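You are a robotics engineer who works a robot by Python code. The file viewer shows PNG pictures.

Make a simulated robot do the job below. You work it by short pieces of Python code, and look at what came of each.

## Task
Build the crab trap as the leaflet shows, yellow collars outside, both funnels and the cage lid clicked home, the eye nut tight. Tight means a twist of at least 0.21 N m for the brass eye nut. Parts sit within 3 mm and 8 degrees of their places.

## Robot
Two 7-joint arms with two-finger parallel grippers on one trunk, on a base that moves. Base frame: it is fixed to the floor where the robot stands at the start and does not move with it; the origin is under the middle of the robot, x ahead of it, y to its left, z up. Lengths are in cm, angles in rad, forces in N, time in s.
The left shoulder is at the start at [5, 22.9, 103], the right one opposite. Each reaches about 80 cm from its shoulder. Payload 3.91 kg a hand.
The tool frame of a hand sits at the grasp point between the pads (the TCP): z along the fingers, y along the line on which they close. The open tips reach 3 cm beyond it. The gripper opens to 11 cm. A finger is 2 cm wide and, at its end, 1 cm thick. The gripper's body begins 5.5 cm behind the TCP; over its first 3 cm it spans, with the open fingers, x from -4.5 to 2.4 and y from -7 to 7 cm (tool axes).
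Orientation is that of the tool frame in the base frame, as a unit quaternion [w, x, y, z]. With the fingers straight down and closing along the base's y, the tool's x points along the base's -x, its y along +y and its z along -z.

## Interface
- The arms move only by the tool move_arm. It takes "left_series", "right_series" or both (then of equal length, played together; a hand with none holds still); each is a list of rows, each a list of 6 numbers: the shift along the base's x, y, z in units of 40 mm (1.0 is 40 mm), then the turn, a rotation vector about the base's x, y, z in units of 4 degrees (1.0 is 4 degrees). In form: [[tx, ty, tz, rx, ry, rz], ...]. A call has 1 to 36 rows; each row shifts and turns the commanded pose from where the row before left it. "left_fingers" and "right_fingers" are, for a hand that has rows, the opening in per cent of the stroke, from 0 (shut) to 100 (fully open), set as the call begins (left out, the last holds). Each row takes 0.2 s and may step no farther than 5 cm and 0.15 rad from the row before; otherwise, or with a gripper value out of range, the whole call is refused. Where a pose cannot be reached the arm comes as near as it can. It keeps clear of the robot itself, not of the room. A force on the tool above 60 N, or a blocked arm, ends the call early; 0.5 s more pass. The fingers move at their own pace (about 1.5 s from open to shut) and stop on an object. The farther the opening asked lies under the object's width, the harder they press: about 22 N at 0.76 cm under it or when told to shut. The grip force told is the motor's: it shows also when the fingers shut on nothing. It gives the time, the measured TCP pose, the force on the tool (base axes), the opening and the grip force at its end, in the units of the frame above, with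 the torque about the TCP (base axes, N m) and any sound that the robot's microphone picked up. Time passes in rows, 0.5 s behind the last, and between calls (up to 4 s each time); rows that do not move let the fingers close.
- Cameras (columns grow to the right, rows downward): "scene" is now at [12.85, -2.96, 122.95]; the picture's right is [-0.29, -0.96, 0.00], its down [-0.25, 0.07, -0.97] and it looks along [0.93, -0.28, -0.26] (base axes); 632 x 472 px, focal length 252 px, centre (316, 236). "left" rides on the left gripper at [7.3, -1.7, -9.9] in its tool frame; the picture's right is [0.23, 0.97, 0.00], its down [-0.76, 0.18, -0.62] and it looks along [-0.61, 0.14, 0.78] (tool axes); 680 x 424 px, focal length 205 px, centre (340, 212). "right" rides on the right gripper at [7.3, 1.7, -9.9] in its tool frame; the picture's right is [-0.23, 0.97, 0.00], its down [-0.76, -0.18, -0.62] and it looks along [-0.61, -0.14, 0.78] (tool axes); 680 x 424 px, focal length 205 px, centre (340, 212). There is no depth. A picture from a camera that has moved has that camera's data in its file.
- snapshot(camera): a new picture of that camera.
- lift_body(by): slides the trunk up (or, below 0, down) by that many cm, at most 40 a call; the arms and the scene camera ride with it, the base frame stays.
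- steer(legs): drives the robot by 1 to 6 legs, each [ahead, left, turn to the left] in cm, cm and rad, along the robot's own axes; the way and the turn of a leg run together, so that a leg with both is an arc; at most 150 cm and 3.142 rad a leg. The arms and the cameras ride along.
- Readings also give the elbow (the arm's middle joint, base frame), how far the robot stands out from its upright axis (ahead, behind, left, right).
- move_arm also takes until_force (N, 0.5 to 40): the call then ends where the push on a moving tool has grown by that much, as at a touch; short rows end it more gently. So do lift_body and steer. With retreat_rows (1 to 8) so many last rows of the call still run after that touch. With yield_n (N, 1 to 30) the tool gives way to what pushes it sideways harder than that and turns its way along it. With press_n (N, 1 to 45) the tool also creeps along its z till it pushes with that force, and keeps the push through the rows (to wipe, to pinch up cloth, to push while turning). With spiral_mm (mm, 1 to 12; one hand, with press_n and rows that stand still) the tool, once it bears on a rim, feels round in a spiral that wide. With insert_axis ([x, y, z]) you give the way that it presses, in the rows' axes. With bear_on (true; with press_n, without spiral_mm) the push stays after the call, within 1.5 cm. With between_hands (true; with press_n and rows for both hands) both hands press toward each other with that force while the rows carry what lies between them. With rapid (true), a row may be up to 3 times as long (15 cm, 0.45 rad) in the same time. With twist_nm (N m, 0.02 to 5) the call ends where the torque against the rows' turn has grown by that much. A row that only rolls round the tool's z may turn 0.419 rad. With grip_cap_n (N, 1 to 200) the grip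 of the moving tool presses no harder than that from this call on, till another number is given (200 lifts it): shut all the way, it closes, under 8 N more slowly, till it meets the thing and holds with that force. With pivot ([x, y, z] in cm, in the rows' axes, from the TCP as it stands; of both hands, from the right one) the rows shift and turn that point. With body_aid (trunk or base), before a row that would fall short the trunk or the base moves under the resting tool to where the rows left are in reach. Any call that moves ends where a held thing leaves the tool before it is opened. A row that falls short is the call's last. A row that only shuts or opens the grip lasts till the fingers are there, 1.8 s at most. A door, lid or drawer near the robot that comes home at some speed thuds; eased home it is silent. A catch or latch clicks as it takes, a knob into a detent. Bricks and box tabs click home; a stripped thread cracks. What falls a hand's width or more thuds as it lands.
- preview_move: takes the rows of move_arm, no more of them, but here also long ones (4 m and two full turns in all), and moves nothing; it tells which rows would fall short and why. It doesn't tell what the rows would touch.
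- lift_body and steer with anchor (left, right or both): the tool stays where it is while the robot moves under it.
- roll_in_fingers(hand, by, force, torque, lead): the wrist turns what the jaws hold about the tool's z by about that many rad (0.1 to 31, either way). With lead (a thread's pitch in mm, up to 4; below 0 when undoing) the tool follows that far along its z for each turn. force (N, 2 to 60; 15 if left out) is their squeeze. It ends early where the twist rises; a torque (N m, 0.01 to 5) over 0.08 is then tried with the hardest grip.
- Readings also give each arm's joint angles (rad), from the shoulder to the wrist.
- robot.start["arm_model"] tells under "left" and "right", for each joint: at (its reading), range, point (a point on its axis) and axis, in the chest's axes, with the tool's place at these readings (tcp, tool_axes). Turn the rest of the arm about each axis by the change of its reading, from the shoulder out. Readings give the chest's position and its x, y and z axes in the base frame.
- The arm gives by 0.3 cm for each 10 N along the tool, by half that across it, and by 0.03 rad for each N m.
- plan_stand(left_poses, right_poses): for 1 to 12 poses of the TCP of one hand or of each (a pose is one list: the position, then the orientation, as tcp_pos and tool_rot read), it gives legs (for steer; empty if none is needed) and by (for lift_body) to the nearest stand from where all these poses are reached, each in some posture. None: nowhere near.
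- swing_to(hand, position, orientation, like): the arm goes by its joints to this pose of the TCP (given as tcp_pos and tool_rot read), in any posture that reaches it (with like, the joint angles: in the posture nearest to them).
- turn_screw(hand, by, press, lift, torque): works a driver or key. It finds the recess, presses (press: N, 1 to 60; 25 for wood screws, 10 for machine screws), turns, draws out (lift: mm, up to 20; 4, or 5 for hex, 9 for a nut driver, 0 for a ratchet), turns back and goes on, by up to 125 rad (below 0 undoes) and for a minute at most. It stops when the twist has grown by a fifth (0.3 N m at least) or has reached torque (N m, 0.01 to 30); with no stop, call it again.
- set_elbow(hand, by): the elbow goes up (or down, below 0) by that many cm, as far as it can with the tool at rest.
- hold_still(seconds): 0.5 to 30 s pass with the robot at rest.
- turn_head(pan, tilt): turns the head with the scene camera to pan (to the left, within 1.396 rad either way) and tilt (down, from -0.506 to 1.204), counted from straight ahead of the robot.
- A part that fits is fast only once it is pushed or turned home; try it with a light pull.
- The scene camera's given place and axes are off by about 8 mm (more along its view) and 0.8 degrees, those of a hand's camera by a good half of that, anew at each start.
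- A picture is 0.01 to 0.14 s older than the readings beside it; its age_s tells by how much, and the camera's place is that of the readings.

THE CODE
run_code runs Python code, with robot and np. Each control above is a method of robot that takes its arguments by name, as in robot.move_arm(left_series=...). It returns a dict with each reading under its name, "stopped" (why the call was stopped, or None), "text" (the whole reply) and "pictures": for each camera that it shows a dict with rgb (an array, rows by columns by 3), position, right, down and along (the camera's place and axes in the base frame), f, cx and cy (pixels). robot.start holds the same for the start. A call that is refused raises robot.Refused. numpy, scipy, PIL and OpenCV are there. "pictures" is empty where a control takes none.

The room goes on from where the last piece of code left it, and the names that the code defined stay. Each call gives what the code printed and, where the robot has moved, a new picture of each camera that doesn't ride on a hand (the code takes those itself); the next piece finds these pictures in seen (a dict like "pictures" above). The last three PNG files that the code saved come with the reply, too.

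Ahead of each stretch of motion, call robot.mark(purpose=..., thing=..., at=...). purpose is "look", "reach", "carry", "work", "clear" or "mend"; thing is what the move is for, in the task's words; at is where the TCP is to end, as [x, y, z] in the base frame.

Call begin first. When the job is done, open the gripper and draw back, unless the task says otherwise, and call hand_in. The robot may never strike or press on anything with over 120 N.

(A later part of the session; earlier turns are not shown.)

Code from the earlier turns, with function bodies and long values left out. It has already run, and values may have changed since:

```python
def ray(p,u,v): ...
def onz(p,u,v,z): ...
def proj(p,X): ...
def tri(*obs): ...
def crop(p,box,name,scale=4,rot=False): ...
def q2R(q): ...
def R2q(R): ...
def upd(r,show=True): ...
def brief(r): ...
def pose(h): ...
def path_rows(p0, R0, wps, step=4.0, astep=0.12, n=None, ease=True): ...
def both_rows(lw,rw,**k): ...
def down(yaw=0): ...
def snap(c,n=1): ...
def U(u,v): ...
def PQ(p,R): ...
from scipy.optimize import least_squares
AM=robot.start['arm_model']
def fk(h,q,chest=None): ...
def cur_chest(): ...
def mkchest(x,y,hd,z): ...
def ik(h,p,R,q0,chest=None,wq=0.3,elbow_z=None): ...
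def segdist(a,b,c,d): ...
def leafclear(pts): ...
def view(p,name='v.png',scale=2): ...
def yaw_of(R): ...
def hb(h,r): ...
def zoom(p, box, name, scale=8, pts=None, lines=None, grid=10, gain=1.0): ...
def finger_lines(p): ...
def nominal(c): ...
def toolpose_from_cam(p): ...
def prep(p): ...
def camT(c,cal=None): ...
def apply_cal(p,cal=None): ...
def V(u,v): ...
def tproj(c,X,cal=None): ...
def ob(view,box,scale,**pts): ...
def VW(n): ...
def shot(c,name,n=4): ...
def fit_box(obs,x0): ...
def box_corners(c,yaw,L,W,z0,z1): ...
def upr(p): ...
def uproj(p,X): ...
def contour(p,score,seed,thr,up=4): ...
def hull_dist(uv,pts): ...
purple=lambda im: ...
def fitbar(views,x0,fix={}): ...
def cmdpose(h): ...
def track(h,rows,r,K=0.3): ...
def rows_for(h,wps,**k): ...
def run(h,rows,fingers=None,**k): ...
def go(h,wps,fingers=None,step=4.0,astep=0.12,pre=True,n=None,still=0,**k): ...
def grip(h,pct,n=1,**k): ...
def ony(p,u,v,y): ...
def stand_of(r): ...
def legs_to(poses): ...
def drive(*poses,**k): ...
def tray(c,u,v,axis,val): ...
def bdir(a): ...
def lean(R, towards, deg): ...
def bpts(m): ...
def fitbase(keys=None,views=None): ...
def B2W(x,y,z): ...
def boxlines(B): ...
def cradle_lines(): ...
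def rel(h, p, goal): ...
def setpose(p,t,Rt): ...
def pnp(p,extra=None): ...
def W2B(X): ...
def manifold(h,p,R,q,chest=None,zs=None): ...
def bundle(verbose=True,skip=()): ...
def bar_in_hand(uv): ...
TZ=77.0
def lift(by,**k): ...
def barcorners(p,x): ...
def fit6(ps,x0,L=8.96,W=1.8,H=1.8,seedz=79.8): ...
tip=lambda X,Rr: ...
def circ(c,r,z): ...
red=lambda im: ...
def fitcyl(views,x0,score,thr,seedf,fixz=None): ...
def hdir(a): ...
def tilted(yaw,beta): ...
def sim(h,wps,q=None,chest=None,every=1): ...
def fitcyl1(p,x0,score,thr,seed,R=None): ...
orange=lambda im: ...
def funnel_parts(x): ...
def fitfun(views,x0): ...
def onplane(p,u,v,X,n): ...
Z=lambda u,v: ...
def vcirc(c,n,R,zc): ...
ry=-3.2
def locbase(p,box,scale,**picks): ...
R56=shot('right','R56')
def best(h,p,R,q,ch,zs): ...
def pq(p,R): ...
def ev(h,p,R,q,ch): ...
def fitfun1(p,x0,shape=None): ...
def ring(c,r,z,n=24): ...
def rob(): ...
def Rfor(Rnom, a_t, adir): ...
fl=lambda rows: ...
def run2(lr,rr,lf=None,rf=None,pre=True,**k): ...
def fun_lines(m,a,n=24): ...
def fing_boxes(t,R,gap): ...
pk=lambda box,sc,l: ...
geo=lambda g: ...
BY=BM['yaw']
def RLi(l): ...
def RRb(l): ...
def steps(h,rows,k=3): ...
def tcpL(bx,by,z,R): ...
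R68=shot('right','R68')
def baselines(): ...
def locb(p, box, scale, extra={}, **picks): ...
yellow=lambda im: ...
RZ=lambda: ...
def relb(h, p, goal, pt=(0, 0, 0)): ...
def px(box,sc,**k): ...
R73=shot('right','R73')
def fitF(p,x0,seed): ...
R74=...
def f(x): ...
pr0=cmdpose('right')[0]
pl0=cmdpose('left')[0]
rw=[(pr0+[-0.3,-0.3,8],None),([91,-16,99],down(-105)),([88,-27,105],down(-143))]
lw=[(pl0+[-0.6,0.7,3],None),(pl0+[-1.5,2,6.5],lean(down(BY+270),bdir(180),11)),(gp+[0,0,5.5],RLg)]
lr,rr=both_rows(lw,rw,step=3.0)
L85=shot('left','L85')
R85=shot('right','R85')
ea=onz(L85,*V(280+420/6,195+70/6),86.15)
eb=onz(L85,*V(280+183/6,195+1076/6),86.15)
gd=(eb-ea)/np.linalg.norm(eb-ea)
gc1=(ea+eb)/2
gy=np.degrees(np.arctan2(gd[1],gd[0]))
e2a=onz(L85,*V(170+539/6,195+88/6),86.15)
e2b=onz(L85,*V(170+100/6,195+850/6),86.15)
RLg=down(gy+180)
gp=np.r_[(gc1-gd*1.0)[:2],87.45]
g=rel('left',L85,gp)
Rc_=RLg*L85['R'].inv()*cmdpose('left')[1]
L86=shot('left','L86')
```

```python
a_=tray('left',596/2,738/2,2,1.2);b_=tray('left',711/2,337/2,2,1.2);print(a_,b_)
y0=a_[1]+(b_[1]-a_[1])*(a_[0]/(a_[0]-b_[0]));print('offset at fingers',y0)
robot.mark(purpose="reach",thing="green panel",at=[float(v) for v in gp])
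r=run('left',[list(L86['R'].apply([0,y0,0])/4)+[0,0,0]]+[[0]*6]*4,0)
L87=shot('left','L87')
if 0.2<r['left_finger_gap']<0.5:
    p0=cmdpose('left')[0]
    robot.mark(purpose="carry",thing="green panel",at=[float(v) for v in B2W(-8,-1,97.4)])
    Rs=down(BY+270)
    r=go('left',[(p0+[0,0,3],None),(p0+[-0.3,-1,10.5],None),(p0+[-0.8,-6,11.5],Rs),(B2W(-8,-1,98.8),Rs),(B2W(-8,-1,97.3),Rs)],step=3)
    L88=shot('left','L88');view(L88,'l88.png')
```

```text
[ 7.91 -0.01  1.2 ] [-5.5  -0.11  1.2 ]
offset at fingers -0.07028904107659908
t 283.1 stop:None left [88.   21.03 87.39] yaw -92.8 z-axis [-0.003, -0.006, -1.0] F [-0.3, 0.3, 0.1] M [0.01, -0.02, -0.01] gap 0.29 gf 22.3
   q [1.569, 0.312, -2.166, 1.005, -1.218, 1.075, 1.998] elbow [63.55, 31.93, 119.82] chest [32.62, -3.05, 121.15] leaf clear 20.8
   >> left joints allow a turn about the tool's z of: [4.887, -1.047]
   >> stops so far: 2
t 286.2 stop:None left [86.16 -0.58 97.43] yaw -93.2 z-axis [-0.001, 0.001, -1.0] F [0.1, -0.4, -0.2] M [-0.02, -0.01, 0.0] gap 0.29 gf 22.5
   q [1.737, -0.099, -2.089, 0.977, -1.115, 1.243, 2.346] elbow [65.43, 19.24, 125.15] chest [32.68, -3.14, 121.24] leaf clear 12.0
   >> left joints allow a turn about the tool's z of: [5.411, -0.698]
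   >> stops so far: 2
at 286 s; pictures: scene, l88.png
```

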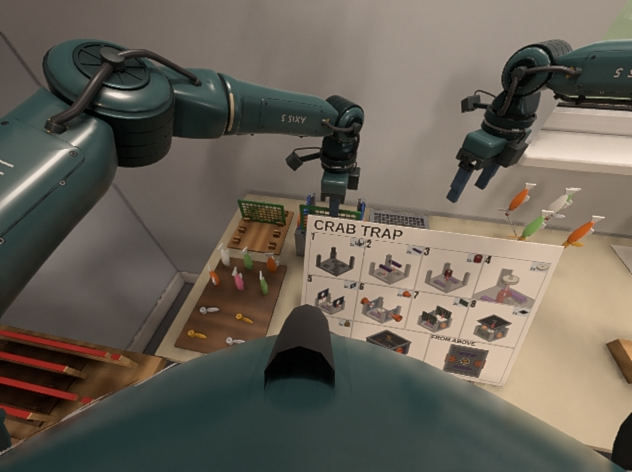

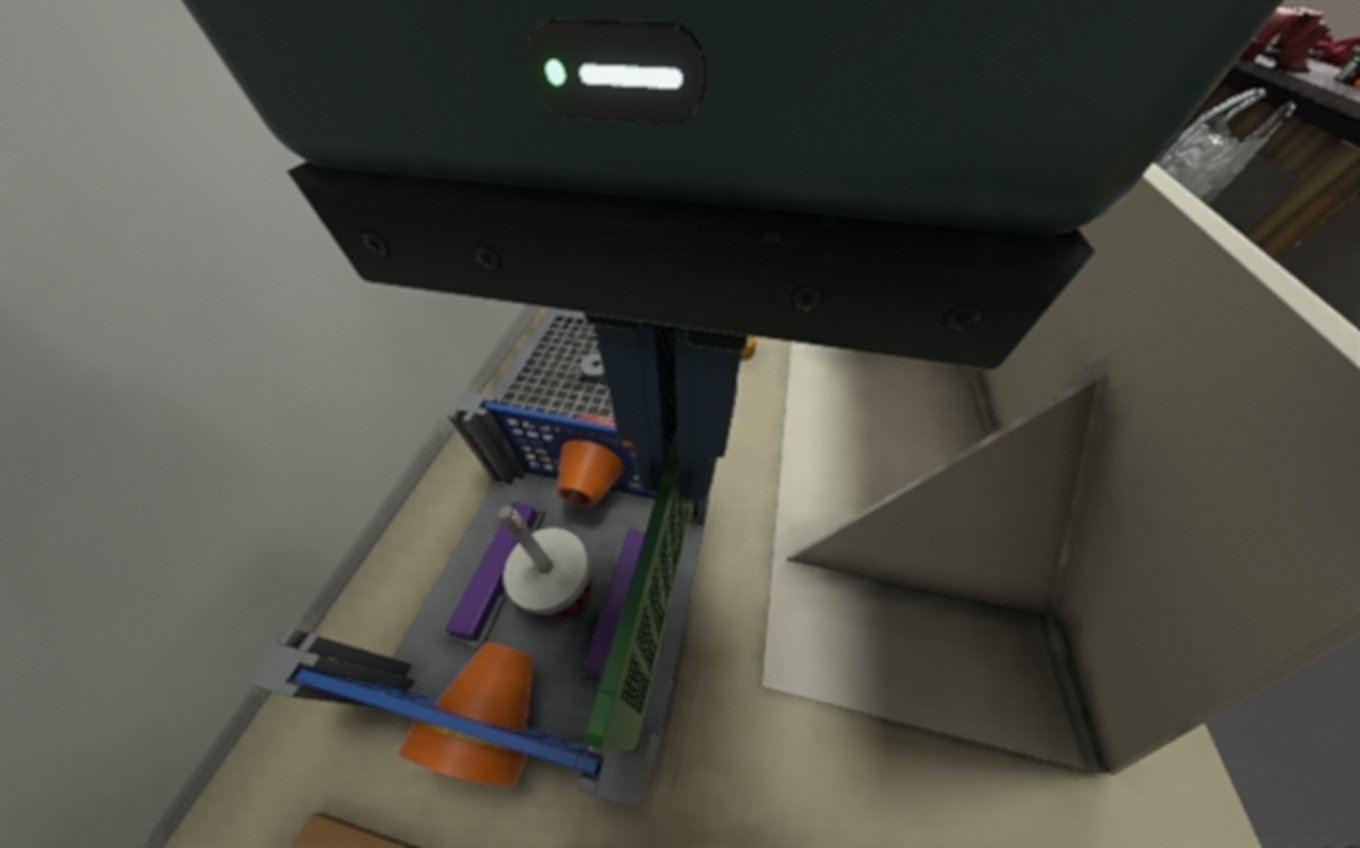

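```python
zoom(L88,(110,290,350,415),'z.png',5.6,gain=1.9)
zoom(L88,(210,190,380,330),'z2.png',7,gain=1.9)
```

```text
at 286 s; pictures: z.png, z2.png
```

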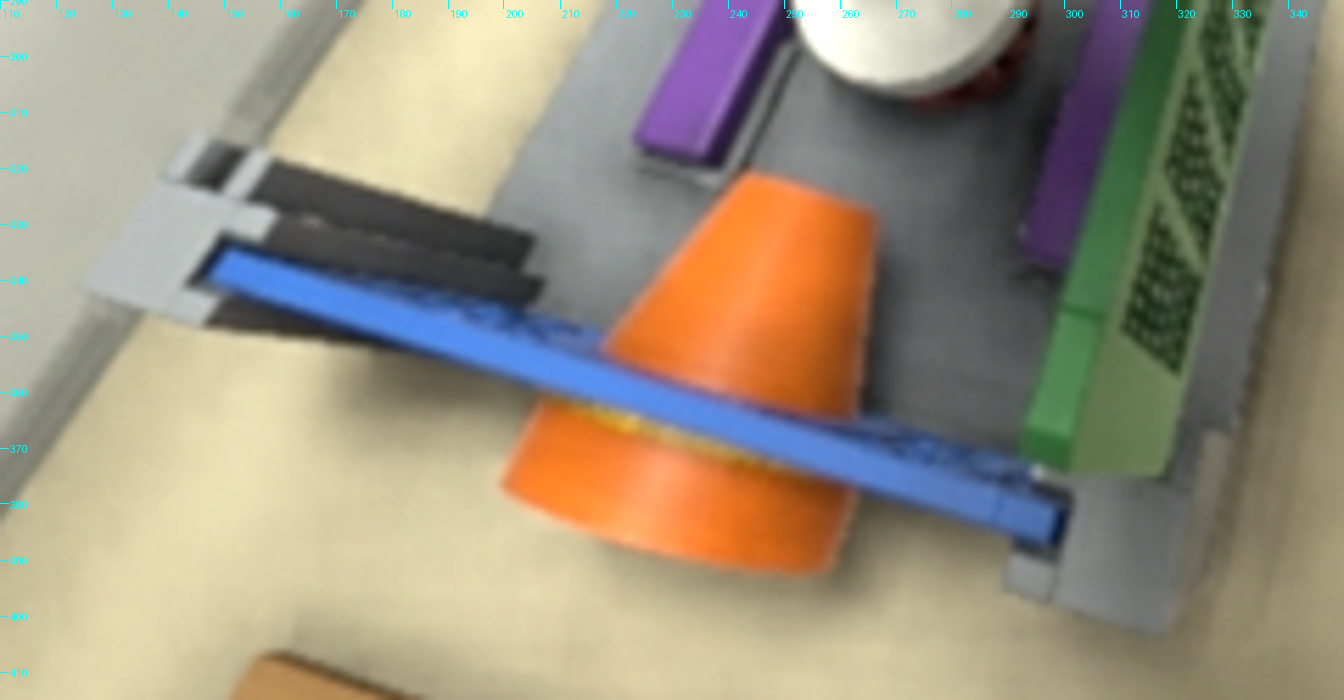

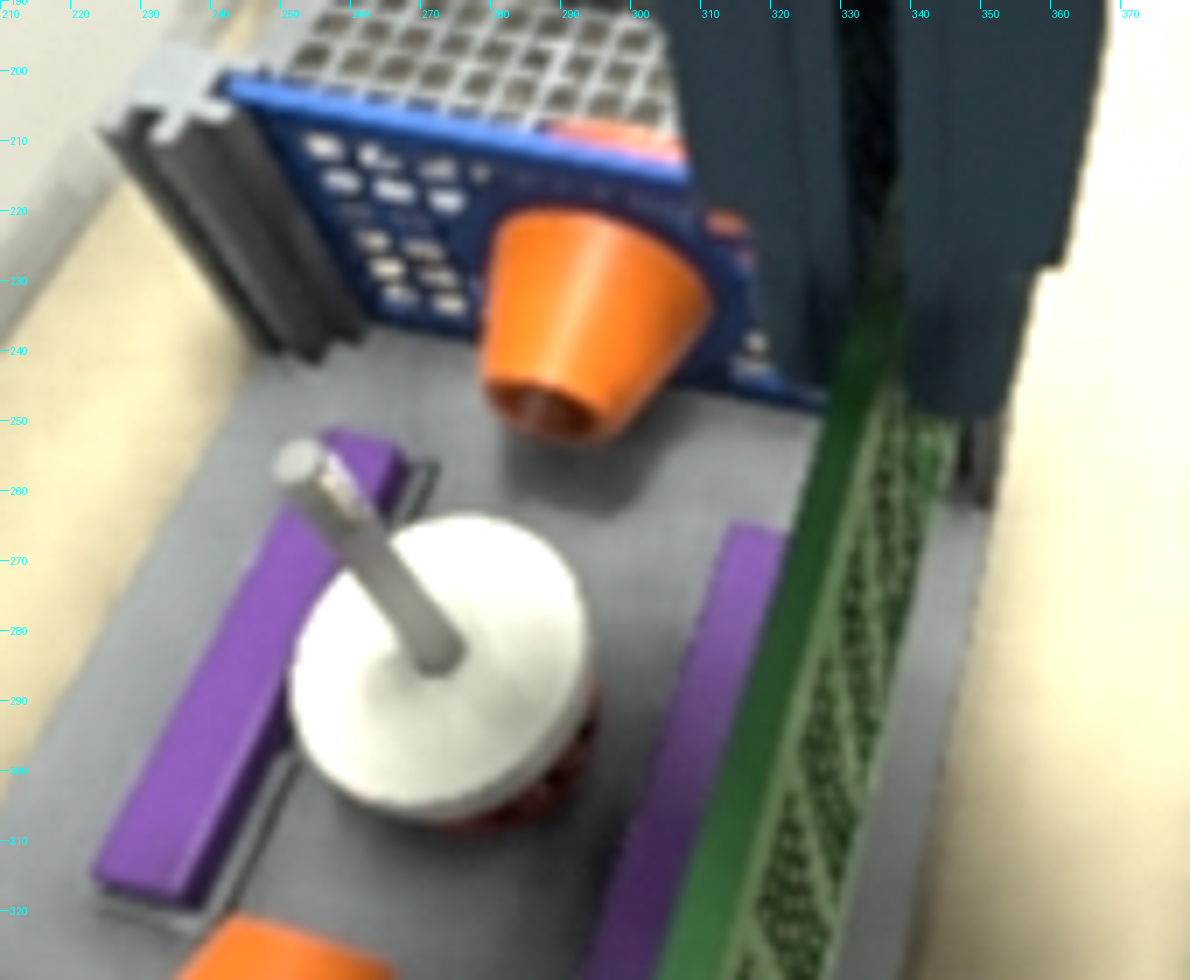

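```python
pk_=dict(px((110,290),5.6,pBLo=(86,290),pBLa=(194,133),pBLb=(203,327),pFLo=(1168,634),pFLa=(1231,436),pFLb=(1003,586)),**px((210,190),7,rodt=(300,463),pBRa=(100,130),cBL1=(96,911),cBL2=(218,932),cBR2=(440,463)))
locb(L88,(0,0),1,**pk_)
for nm,(u,v),z in[('top near a',(1022,457),1.4),('top near b',(1065,471),1.4),('bottom near',(1168,472),9.55)]:
    X=tray('left',110+u/5.6,290+v/5.6,2,z);print(nm,X,'base',L88['tb']+L88['Rb'].apply(X))
X=tray('left',210+952/7,190+420/7,2,9.65);print('bottom far',X,L88['tb']+L88['Rb'].apply(X))
X=tray('left',210+832/7,190+980/7,2,9.65);print('bottom mid',X,L88['tb']+L88['Rb'].apply(X))
print('panel dir',L88['Rb'].apply([1,0,0]),L88['Rb'].apply([0,0,1]))
print('blue left top',[W2B(onz(L88,*V(110+u/5.6,290+v/5.6),86.36)) for u,v in[(228,247),(207,278),(1062,506),(1052,546)]])
```

```text
tool in base [-8.17 -1.02 97.43] shift [-0.17 -0.05  0.02] turn [ 0.03 -0.13 -0.06] {'pBLo': [-0.6, -0.1], 'pBLa': [0.9, 0.0], 'pBLb': [0.5, 0.3], 'pFLo': [0.0, 0.8], 'pFLa': [-3.1, -1.1], 'pFLb': [0.8, 0.2], 'rodt': [0.5, -0.2], 'pBRa': [-0.2, -0.2], 'cBL1': [-0.6, -0.6], 'cBL2': [-0.4, 1.3], 'cBR2': [0.2, -0.5]}
top near a [8.05 0.23 1.4 ] base [-7.97  7.03 96.04]
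top near b [ 8.06 -0.13  1.4 ] base [-8.33  7.03 96.04]
bottom near [ 8.08 -0.2   9.55] base [-8.4   7.07 87.89]
bottom far [-2.43 -0.09  9.65] [-8.25 -3.44 87.78]
bottom mid [ 5.12 -0.21  9.65] [-8.39  4.11 87.79]
panel dir [-0.  1.  0.] [ 0.  0. -1.]
blue left top [array([ 7.1 ,  7.79, 86.36]), array([ 7.09,  8.22, 86.36]), array([-6.91,  7.81, 86.36]), array([-6.93,  8.25, 86.36])]
at 286 s; pictures: none, as the robot has not moved
```

```python
d=RZ().apply([0.17,-0.02,0])
robot.mark(purpose="carry",thing="green panel",at=[float(v) for v in B2W(-8,-1,87.6)])
rows=[[d[0]/4,d[1]/4,-0.3/4,0,0,0]]+[[0,0,-0.3/4,0,0,0]]*5+[[0,0,-0.5/4,0,0,0]]*14+[[0,0,-0.2/4,0,0,0]]*8
r=run('left',rows,None,until_force=6)
L89=shot('left','L89'); view(L89,'l89.png')
```

```text
t 292.2 stop:stopped in row 28 (left hand): the force on the tool changed by as much as was asked; the commanded pose now lies on the row's line, as far along as the tool got left [86.44 -0.48 87.57] yaw -93.2 z-axis [0.0, 0.003, -1.0] F [-0.2, 0.1, 0.8] M [-0.04, -0.02, -0.04] gap 0.29 gf 21.8
   q [1.524, -0.164, -2.157, 0.815, -1.183, 1.129, 2.293] elbow [65.51, 17.48, 118.57] chest [32.67, -3.14, 121.23] leaf clear 7.2
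   >> left joints allow a turn about the tool's z of: [5.236, -0.698]
   >> stops so far: 2
   >> stopped in row 28 (left hand): the force on the tool changed by as much as was asked; the commanded pose now lies on the row's line, as far along as the tool got
at 292 s; pictures: scene, l89.png
```

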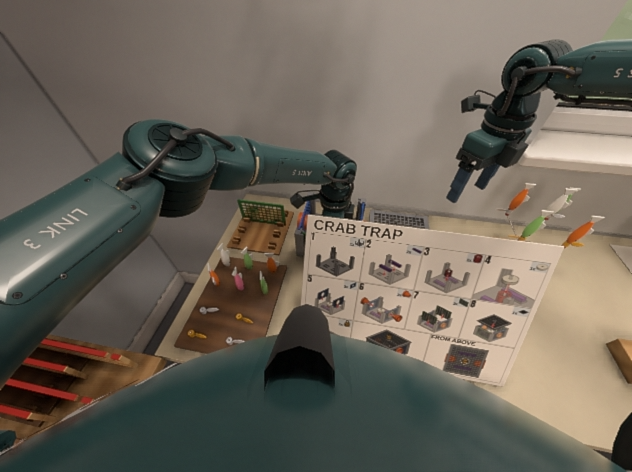

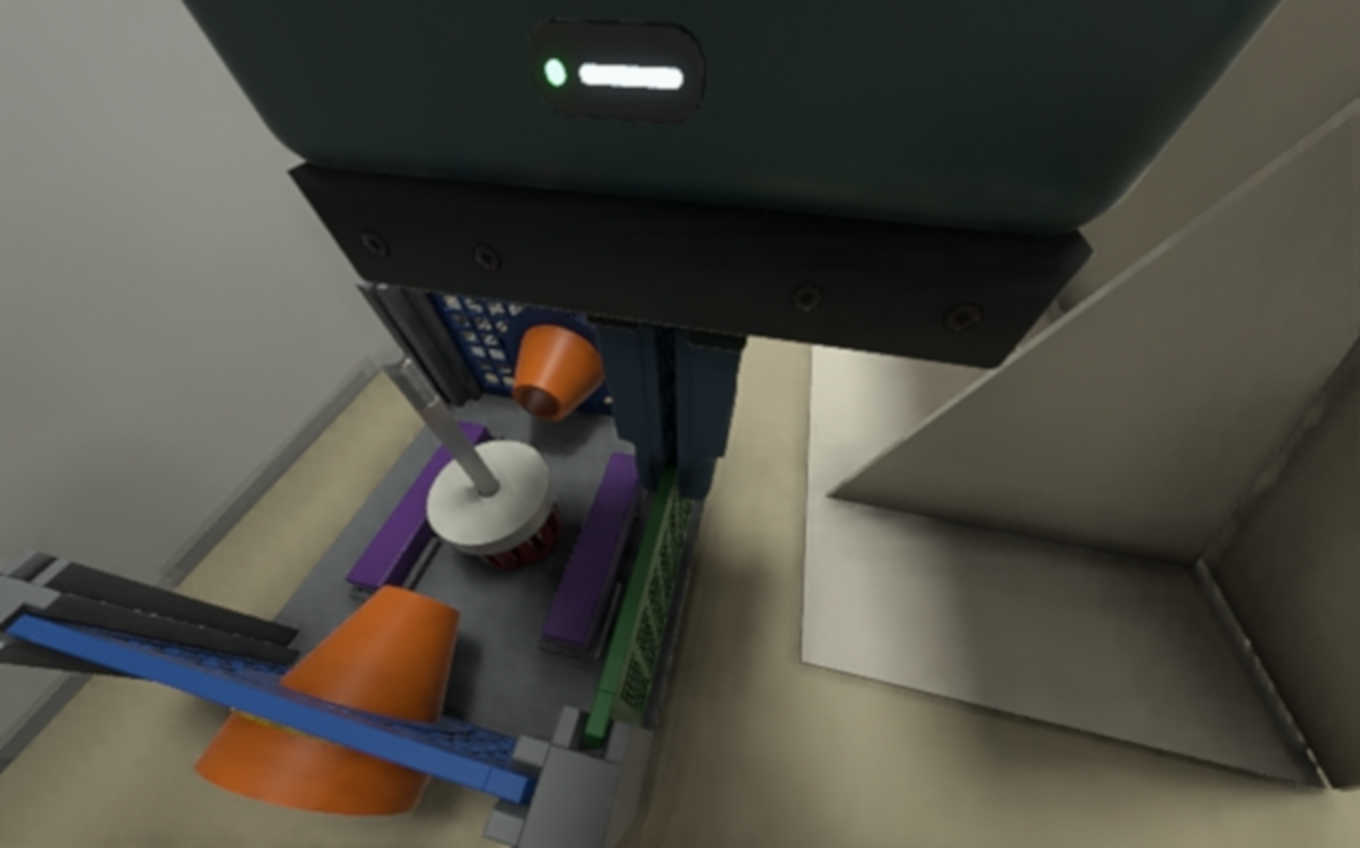

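```python
zoom(R73,(25,230,110,290),'z.png',12)
zoom(R56,(95,245,175,300),'z2.png',12)
zoom(R85,(325,270,370,312),'z3.png',18)
```

```text
at 292 s; pictures: z.png, z2.png, z3.png
```

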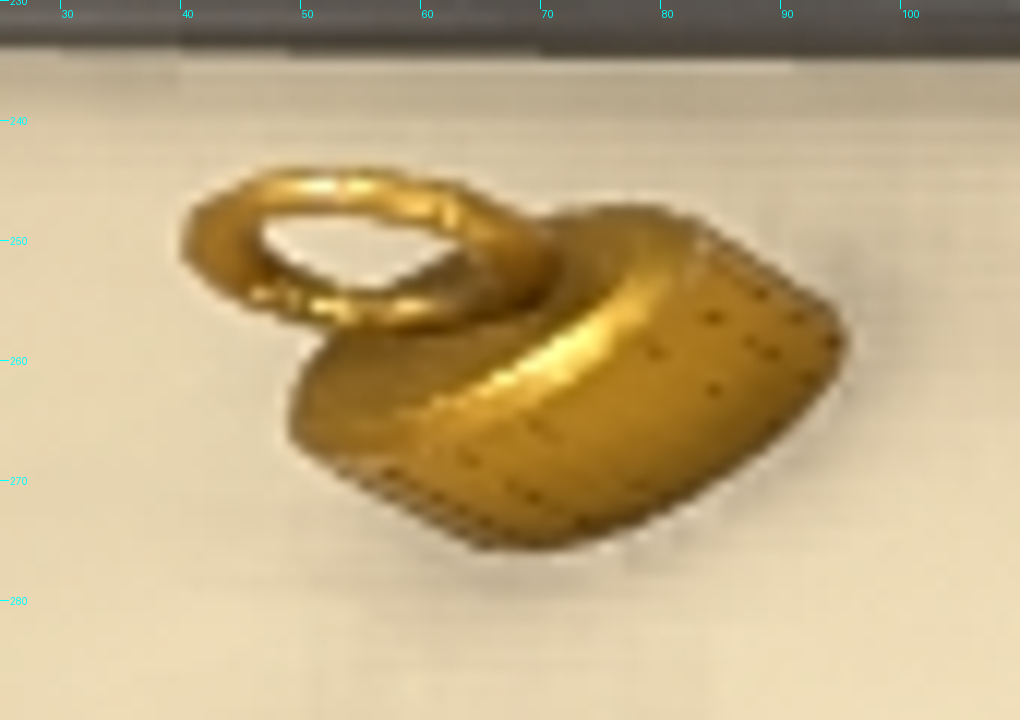

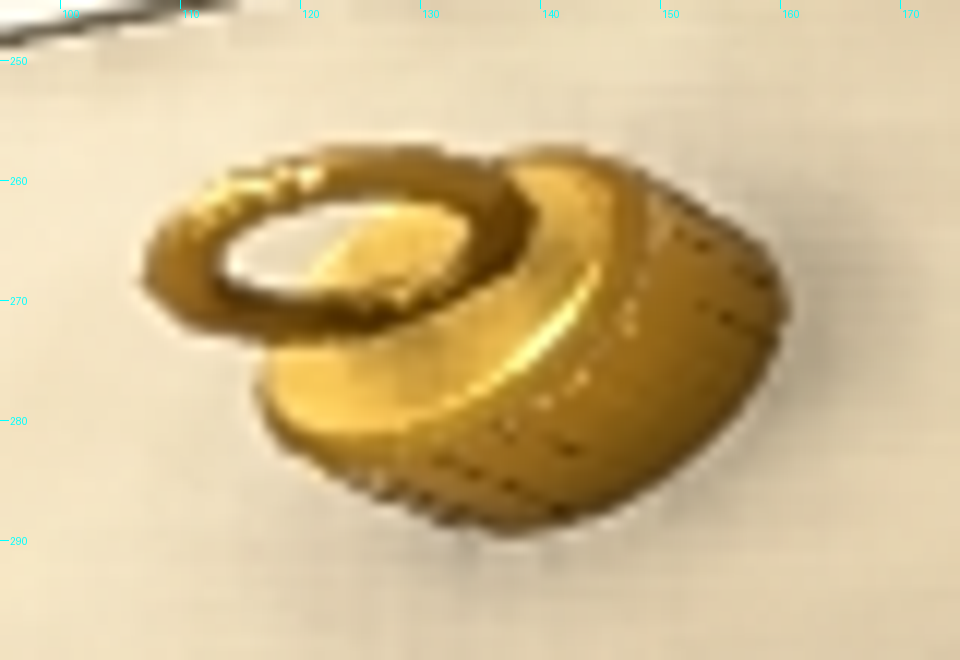

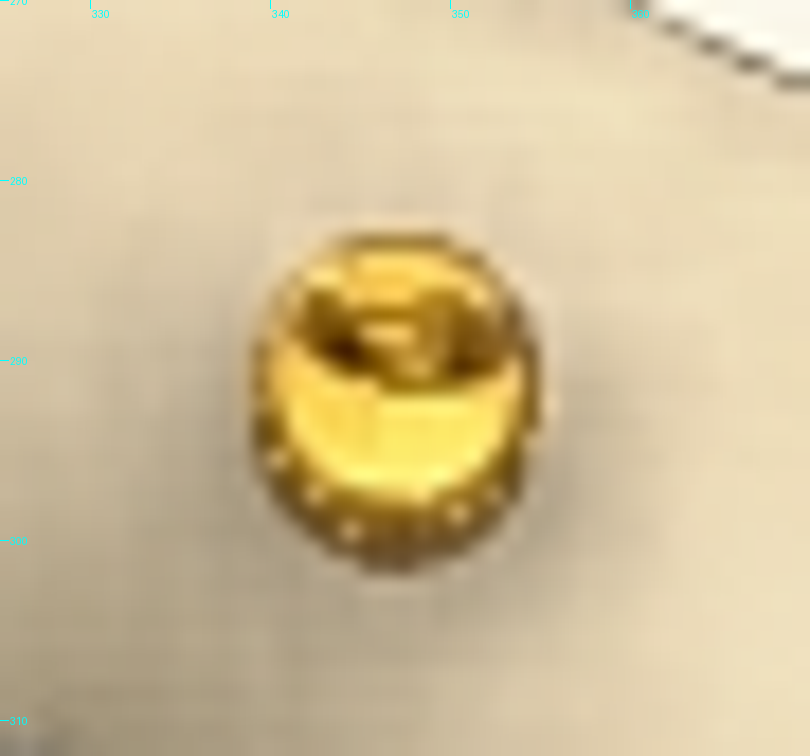

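```python
zoom(R73,(0,150,180,245),'z.png',7.5)
zoom(R74,(0,110,145,205),'z2.png',9)
zoom(R68,(270,265,520,424),'z3.png',5)
```

```text
at 292 s; pictures: z.png, z2.png, z3.png
```

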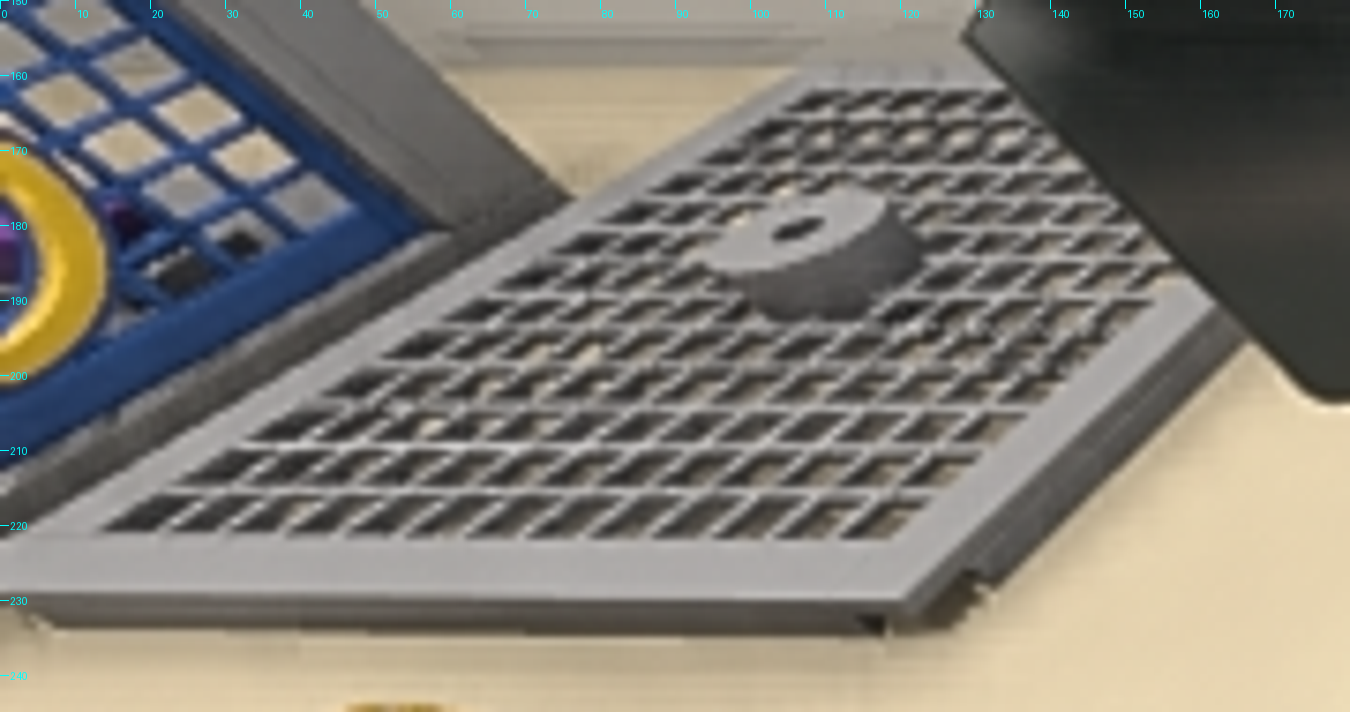

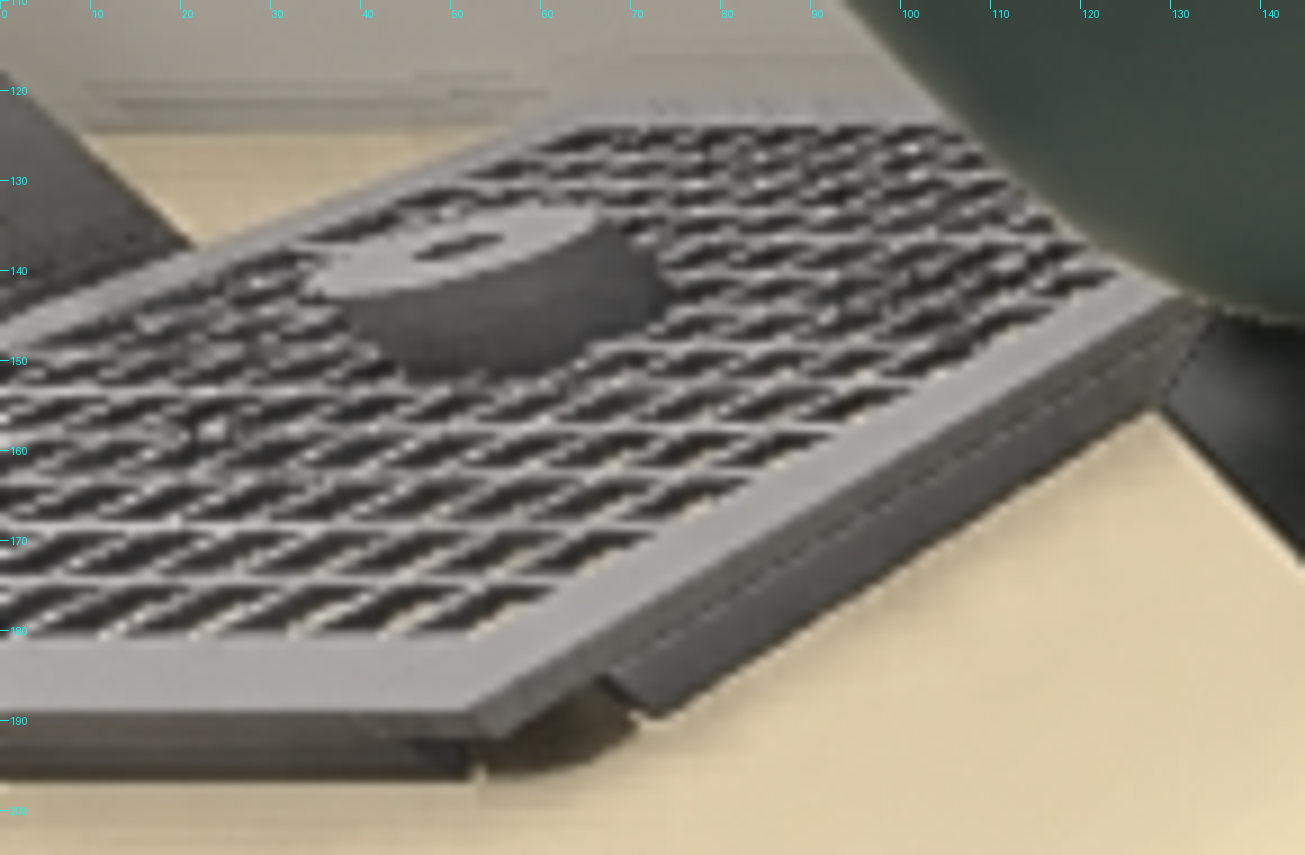

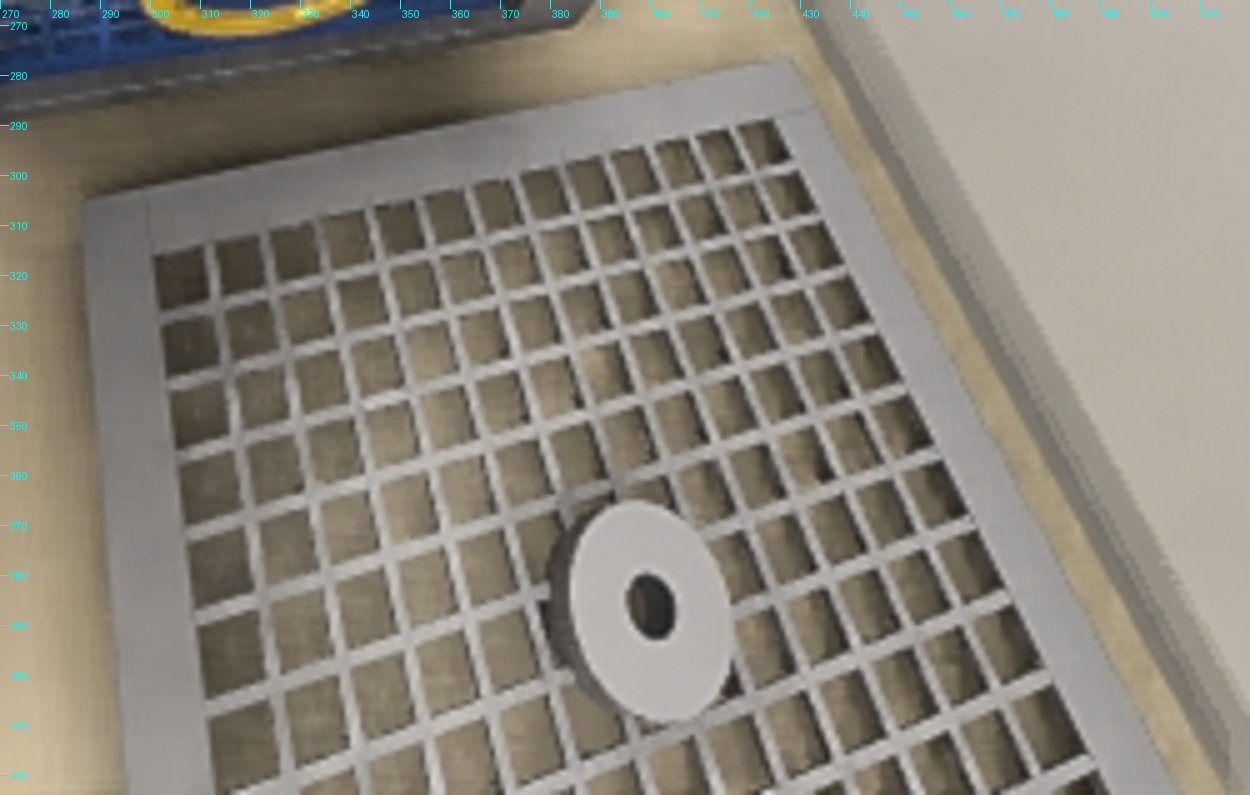

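```python
def PV(box,sc,u,v): return V(box[0]+u/sc,box[1]+v/sc)
bR73=((0,150),7.5);bR74=((0,110),9);bR68=((270,265),5)
print('boss hole',tri((R73,*PV(*bR73,797,229)),(R74,*PV(*bR74,459,245)),(R68,*PV(*bR68,651,606)),(R85,*U(707,828))))
print('FR top corner',tri((R73,*PV(*bR73,905,600)),(R74,*PV(*bR74,468,710)),(R85,*U(655,623))))
print('FL top corner',tri((R68,*PV(*bR68,80,201)),(R85,*U(873,745))))
print('BL top corner',tri((R68,*PV(*bR68,790,57)),(R73,*PV(*bR73,803,68)),(R74,*PV(*bR74,592,101))))
for nm,(u,v) in dict(skR=(660,720),skF=(472,780)).items(): print(nm,onz(R74,*PV(*bR74,u,v),TZ))
print('boss rim',[onz(R68,*PV(*bR68,u,v),79.26) for u,v in[(632,500),(673,724),(570,600),(733,615)]])
gold=lambda im:(im[...,0]-im[...,2])/(im[...,0]+im[...,2]+20)
print('ring centre',tri((R73,*PV((25,230),12,365,250)),(R56,*PV((95,245),12,342,246))))
def nutparts(x):
    c=x[:2];a=np.linspace(0,2*np.pi,40)
    body=np.r_[circ(c,x[2],TZ),circ(c,x[2],TZ+x[3]-0.15),circ(c,x[2]-0.15,TZ+x[3])]
    d=hdir(x[6]);n=hdir(x[6]+90)
    rg=np.array([np.r_[c,TZ+x[4]]+d*(x[5]-0.2+0.2*np.cos(b))*np.cos(t)+np.array([0,0,1])*(x[5]-0.2+0.2*np.cos(b))*np.sin(t)+n*0.2*np.sin(b) for t in a for b in(-1.2,-0.6,0,0.6,1.2)])
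    return [body,rg]
cs=[(R73,contour(R73,gold,(78,265),0.3)[::3]),(R56,contour(R56,gold,(145,278),0.3)[::3]),(R85,contour(R85,gold,(347,294),0.3)[::3])]
def f(x): return np.concatenate([np.min([hull_dist(uproj(p,B),c) for B in nutparts(x)],0) for p,c in cs])
s=least_squares(f,[84,-30,1.4,1.9,2.8,1.1,120],loss='cauchy',f_scale=0.6);NUT=s.x;print(NUT,np.median(abs(s.fun)))
```

```text
boss hole (array([ 97.97, -20.58,  79.3 ]), [array([-1.3, -0.7]), array([3. , 0.2]), array([-1.2, -0.5]), array([ 0.1, -0.6])])
FR top corner (array([ 88.45, -29.07,  77.95]), [array([-0. , -0.8]), array([ 4.3, -0.3]), array([ 1.4, -1.2])])
FL top corner (array([ 89.14, -10.62,  76.94]), [array([ 0.1, -0.6]), array([-0.4, -0.3])])
BL top corner (array([107.62, -11.79,  78.04]), [array([-0.8,  0.1]), array([-1.8, -0.3]), array([ 2.6, -0. ])])
skR [ 89.5  -29.73  77.  ]
skF [ 88.46 -28.56  77.  ]
boss rim [array([ 98.27, -19.05,  79.26]), array([ 97.54, -22.  ,  79.26]), array([ 96.49, -20.01,  79.26]), array([ 99.32, -21.09,  79.26])]
ring centre (array([ 84.05, -27.04,  79.93]), [array([-1.2,  0.5]), array([-0.6,  0.9])])
[ 84.1  -27.03  -1.23   2.73 -23.75  21.08 -96.78] 1.1366293212942509
at 292 s; pictures: none, as the robot has not moved
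```

```python
def scan(h,p,R,ch,q0,zs):
    o=[];rg=np.array(AM[h]['range'])
    for ez in zs:
        x,e,ea,pts=ik(h,np.array(p,float),R,q0,ch,wq=0.01,elbow_z=ez)
        if e<0.1 and ea<0.3: o.append((leafclear(pts),pts[3][2],x[3],x[5]))
    return ' '.join('[ez%.0f clr%.1f el%.1f w%.1f]'%(b,a,c,d) for a,b,c,d in o) or 'NO'
q0=np.array([1.0,1.8,-1.7,1.4,-1.2,0.9,0.3])
for st in [(27,10,57,121.4),(27,5,50,121.4),(27,2,55,121.4),(27,-2,57,121.4)]:
    ch=mkchest(*st);print(st)
    print('  green2',scan('right',(97.3,20.5,87.45),down(-93),ch,q0,[120,128]))
    print('  back  ',scan('right',(102.2,-1.5,87.6),down(-93),ch,q0,[120,128]))
    print('  roof  ',scan('right',(98,-20.6,81.1),down(-183),ch,q0,[115,120,128]))
    print('  rod   ',scan('right',(94.2,0,90),down(-183),ch,q0,[120,128]))
for st in [(27,-2,57,121.4),(27,-2,57,127),(27,-12,57,121.4),(27,-12,57,127),(27,-22,57,121.4),(27,-22,57,127),(27,-32,57,121.4),(27,-40,57,121.4)]:
    ch=mkchest(*st);print(st)
    print('  nut   ',scan('right',(84.05,-27.04,80.3),down(-183),ch,q0,[115,122,128,134]))
    print('  rod   ',scan('right',(94.2,0,91),down(-183),ch,q0,[120,128]))
```

```text
(27, 10, 57, 121.4)
  green2 [ez120 clr14.9 el1.1 w1.1] [ez124 clr17.3 el1.1 w0.9]
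  back   [ez120 clr14.8 el1.0 w1.1] [ez121 clr15.8 el1.0 w1.0]
  roof   [ez115 clr8.0 el0.8 w1.0] [ez119 clr11.7 el0.8 w0.8] [ez119 clr11.7 el0.8 w0.8]
  rod    [ez120 clr13.0 el1.5 w1.2] [ez128 clr16.3 el1.5 w0.9]
(27, 5, 50, 121.4)
  green2 [ez120 clr14.3 el0.8 w1.1] [ez121 clr15.3 el0.8 w1.0]
  back   [ez120 clr15.1 el0.9 w1.1] [ez122 clr16.6 el0.9 w1.0]
  roof   [ez115 clr8.2 el0.9 w1.0] [ez120 clr11.8 el0.9 w0.8] [ez120 clr11.8 el0.9 w0.8]
  rod    [ez120 clr13.7 el1.4 w1.2] [ez124 clr15.4 el1.4 w1.1]
(27, 2, 55, 121.4)
  green2 [ez120 clr14.5 el0.8 w1.1] [ez121 clr15.5 el0.8 w1.0]
  back   [ez120 clr15.5 el1.0 w1.1] [ez122 clr17.0 el1.0 w1.0]
  roof   [ez115 clr8.3 el1.0 w1.0] [ez120 clr12.1 el1.0 w0.8] [ez120 clr12.1 el1.0 w0.8]
  rod    [ez120 clr14.0 el1.5 w1.2] [ez122 clr15.2 el1.5 w1.1]
(27, -2, 57, 121.4)
  green2 [ez120 clr14.1 el0.6 w1.1] [ez120 clr14.2 el0.6 w1.1]
  back   [ez120 clr15.8 el1.0 w1.1] [ez122 clr17.3 el1.0 w1.0]
  roof   [ez115 clr8.6 el1.1 w1.0] [ez120 clr12.5 el1.1 w0.8] [ez120 clr12.5 el1.1 w0.8]
  rod    [ez120 clr14.5 el1.5 w1.2] [ez123 clr15.9 el1.5 w1.1]
(27, -2, 57, 121.4)
  nut    [ez115 clr1.5 el1.6 w1.0] [ez122 clr4.5 el1.6 w0.7] [ez128 clr7.2 el1.6 w0.3] [ez128 clr7.5 el1.6 w0.2]
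  rod    [ez120 clr14.7 el1.5 w1.2] [ez123 clr16.2 el1.5 w1.1]
(27, -2, 57, 127)
  nut    [ez126 clr6.3 el1.5 w0.4] [ez126 clr6.3 el1.5 w0.4] [ez128 clr7.2 el1.5 w0.3] [ez128 clr7.6 el1.5 w0.2]
  rod    [ez120 clr14.5 el1.4 w1.2] [ez128 clr17.6 el1.4 w0.9]
(27, -12, 57, 121.4)
  nut    [ez115 clr2.9 el1.8 w1.0] [ez122 clr5.9 el1.8 w0.7] [ez128 clr7.7 el1.8 w0.3] [ez129 clr8.0 el1.8 w0.1]
  rod    [ez120 clr15.6 el1.3 w1.2] [ez126 clr17.4 el1.3 w1.0]
(27, -12, 57, 127)
  nut    [ez125 clr7.0 el1.6 w0.5] [ez125 clr7.0 el1.6 w0.5] [ez128 clr7.8 el1.6 w0.3] [ez129 clr8.1 el1.6 w0.1]
  rod    [ez120 clr15.3 el1.2 w1.2] [ez128 clr17.6 el1.2 w0.9]
(27, -22, 57, 121.4)
  nut    [ez120 clr6.8 el1.8 w0.8] [ez122 clr7.3 el1.8 w0.7] [ez128 clr8.2 el1.8 w0.3] [ez129 clr8.1 el1.8 w0.1]
  rod    [ez120 clr15.5 el1.0 w1.2] [ez125 clr16.9 el1.0 w1.0]
(27, -22, 57, 127)
  nut    [ez115 clr4.4 el1.6 w1.0] [ez122 clr7.2 el1.6 w0.7] [ez125 clr7.9 el1.6 w0.5] [ez125 clr7.9 el1.6 w0.5]
  rod    [ez120 clr15.1 el0.9 w1.2] [ez127 clr17.2 el0.9 w0.9]
(27, -32, 57, 121.4)
  nut    [ez115 clr7.0 el1.7 w1.0] [ez122 clr8.2 el1.7 w0.7] [ez122 clr8.2 el1.7 w0.7] [ez122 clr8.2 el1.7 w0.7]
  rod    NO
(27, -40, 57, 121.4)
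  nut    [ez115 clr7.8 el1.5 w1.0] [ez122 clr8.3 el1.5 w0.7] [ez122 clr8.3 el1.5 w0.7] [ez122 clr8.3 el1.5 w0.7]
  rod    NO
at 292 s; pictures: none, as the robot has not moved
```

```python
O,RH=rob()
park=O+RH.apply([36,27,122])
robot.mark(purpose="clear",thing="green panel",at=[float(v) for v in park])
r=run('left',[[0]*6]*2,25)
p0=cmdpose('left')[0]
r=go('left',[(p0+[0,0,5],None),(p0+[-0.5,6,15],None),([80,17,114],None),(park,None)])
if r:
    robot.mark(purpose="reach",thing="green panel",at=[97.4,21,93])
    r=drive((28.3,0,25),(26.9,4,55))
    print(pose('right')[0],yaw_of(pose('right')[1]))
    R90=shot('right','R90');view(R90,'r90.png')
```

```text
t 293.2 stop:None left [86.33 -0.65 87.56] yaw -93.2 z-axis [0.0, 0.003, -1.0] F [0.2, -0.1, 0.2] M [-0.04, 0.0, -0.03] gap 2.7 gf 0.1
   q [1.525, -0.164, -2.159, 0.82, -1.185, 1.126, 2.299] elbow [65.51, 17.48, 118.57] chest [32.68, -3.14, 121.24] leaf clear 7.2
   >> left joints allow a turn about the tool's z of: [5.236, -0.698]
   >> stops so far: 2
t 296.8 stop:None left [ 64.59  28.63 122.  ] yaw -93.2 z-axis [0.001, -0.001, -1.0] F [-0.3, -0.3, -0.4] M [0.0, 0.01, 0.02] gap 2.7 gf 0.2
   q [2.513, 1.052, -2.019, 1.983, -1.016, 1.756, 2.267] elbow [41.85, 47.58, 134.59] chest [32.67, -3.13, 121.22] leaf clear 42.1
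   >> left joints allow a turn about the tool's z of: [5.411, -0.873]
   >> stops so far: 2
t 299.8 stopped: None
  left [24.98, 48.69, 121.98] [-0.001, 0.385, 0.923, 0.001] F [0.4, 0.6, 0.8] M [-0.01, 0.0, -0.02] gap 2.7 gf 0.0
  right [82.19, 28.71, 105.01] [-0.001, 0.738, 0.675, 0.0] F [1.0, 0.9, 0.5] M [0.01, -0.01, -0.03] gap 7.46 gf 0.0
  >> stops so far: 2
  robot [26.92, 3.72, 0.957] deg 54.8 chest [27.19, 3.77, 121.22] elbows [-3.86, 44.61, 134.52] [78.21, -0.6, 129.97] out [61.6, 29.5, 55.8, 51.6]
[ 82.19  28.71 105.01] -95.105739241252
at 300 s; pictures: scene, r90.png
```

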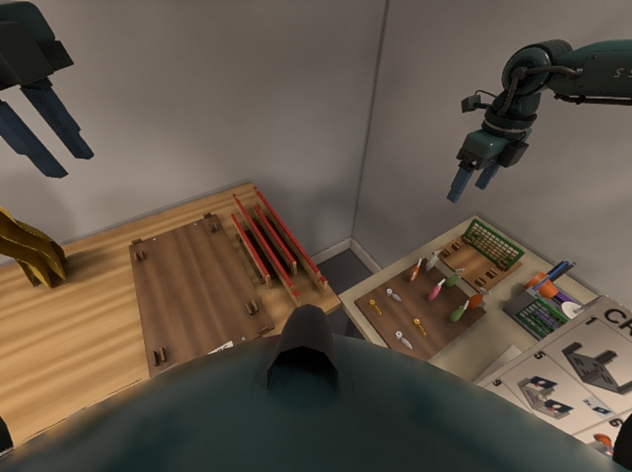

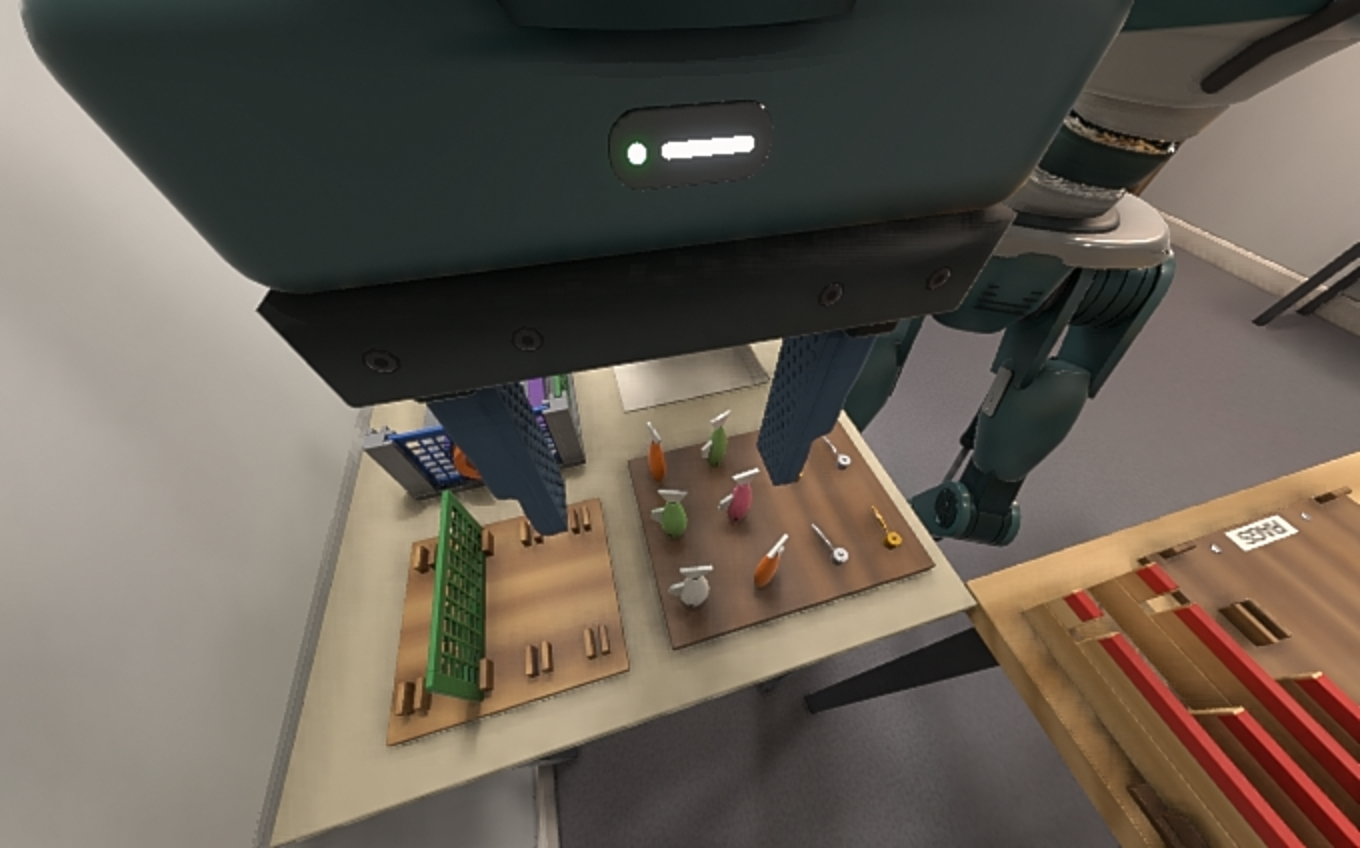

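```python
ea=onz(R90,*U(446,491),86.15);eb=onz(R90,*U(429,690),86.15);print(ea,eb,np.linalg.norm(eb-ea))
print('wall line',[onz(R90,*U(u,v),TZ) for u,v in[(368,420),(330,570),(272,846)]],[onz(R90,*U(u,v),TZ) for u,v in[(360,425),(316,570),(254,846)]])
gd=(eb-ea)/np.linalg.norm(eb-ea);gc2=(ea+eb)/2;gy=np.degrees(np.arctan2(gd[1],gd[0]));print(gc2,gy)
RRg=down(ry-90)
gp=np.r_[(gc2-gd*1.5)[:2],87.45]
robot.mark(purpose="reach",thing="green panel",at=[float(v) for v in gp])
r=go('right',[(gp+[-2,1,10],RRg),(gp+[0,0,5],RRg)],fingers=25)
R91=shot('right','R91');zoom(R91,(280,180,420,400),'z.png',5)
```

```text
[96.88 14.57 86.15] [97.6  28.67 86.15] 14.1154892417048
wall line [array([110.01,  -5.49,  77.  ]), array([111.01,  13.25,  77.  ]), array([111.27,  32.31,  77.  ])] [array([110.82,  -4.94,  77.  ]), array([112.25,  12.84,  77.  ]), array([112.39,  31.94,  77.  ])]
[97.24 21.62 86.15] 87.08878813307012
t 301.7 stop:None right [97.16 20.21 92.45] yaw -93.4 z-axis [-0.0, -0.006, -1.0] F [1.0, 1.0, -0.3] M [0.0, 0.01, -0.02] gap 2.71 gf 0.1
   q [1.651, 0.915, -2.121, 1.0, -1.253, 1.201, -0.536] elbow [79.82, -2.23, 121.86] chest [27.18, 3.8, 121.25] leaf clear 17.0
   >> right joints allow a turn about the tool's z of: [3.491, -2.443]
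   >> stops so far: 2
at 302 s; pictures: scene, z.png
```

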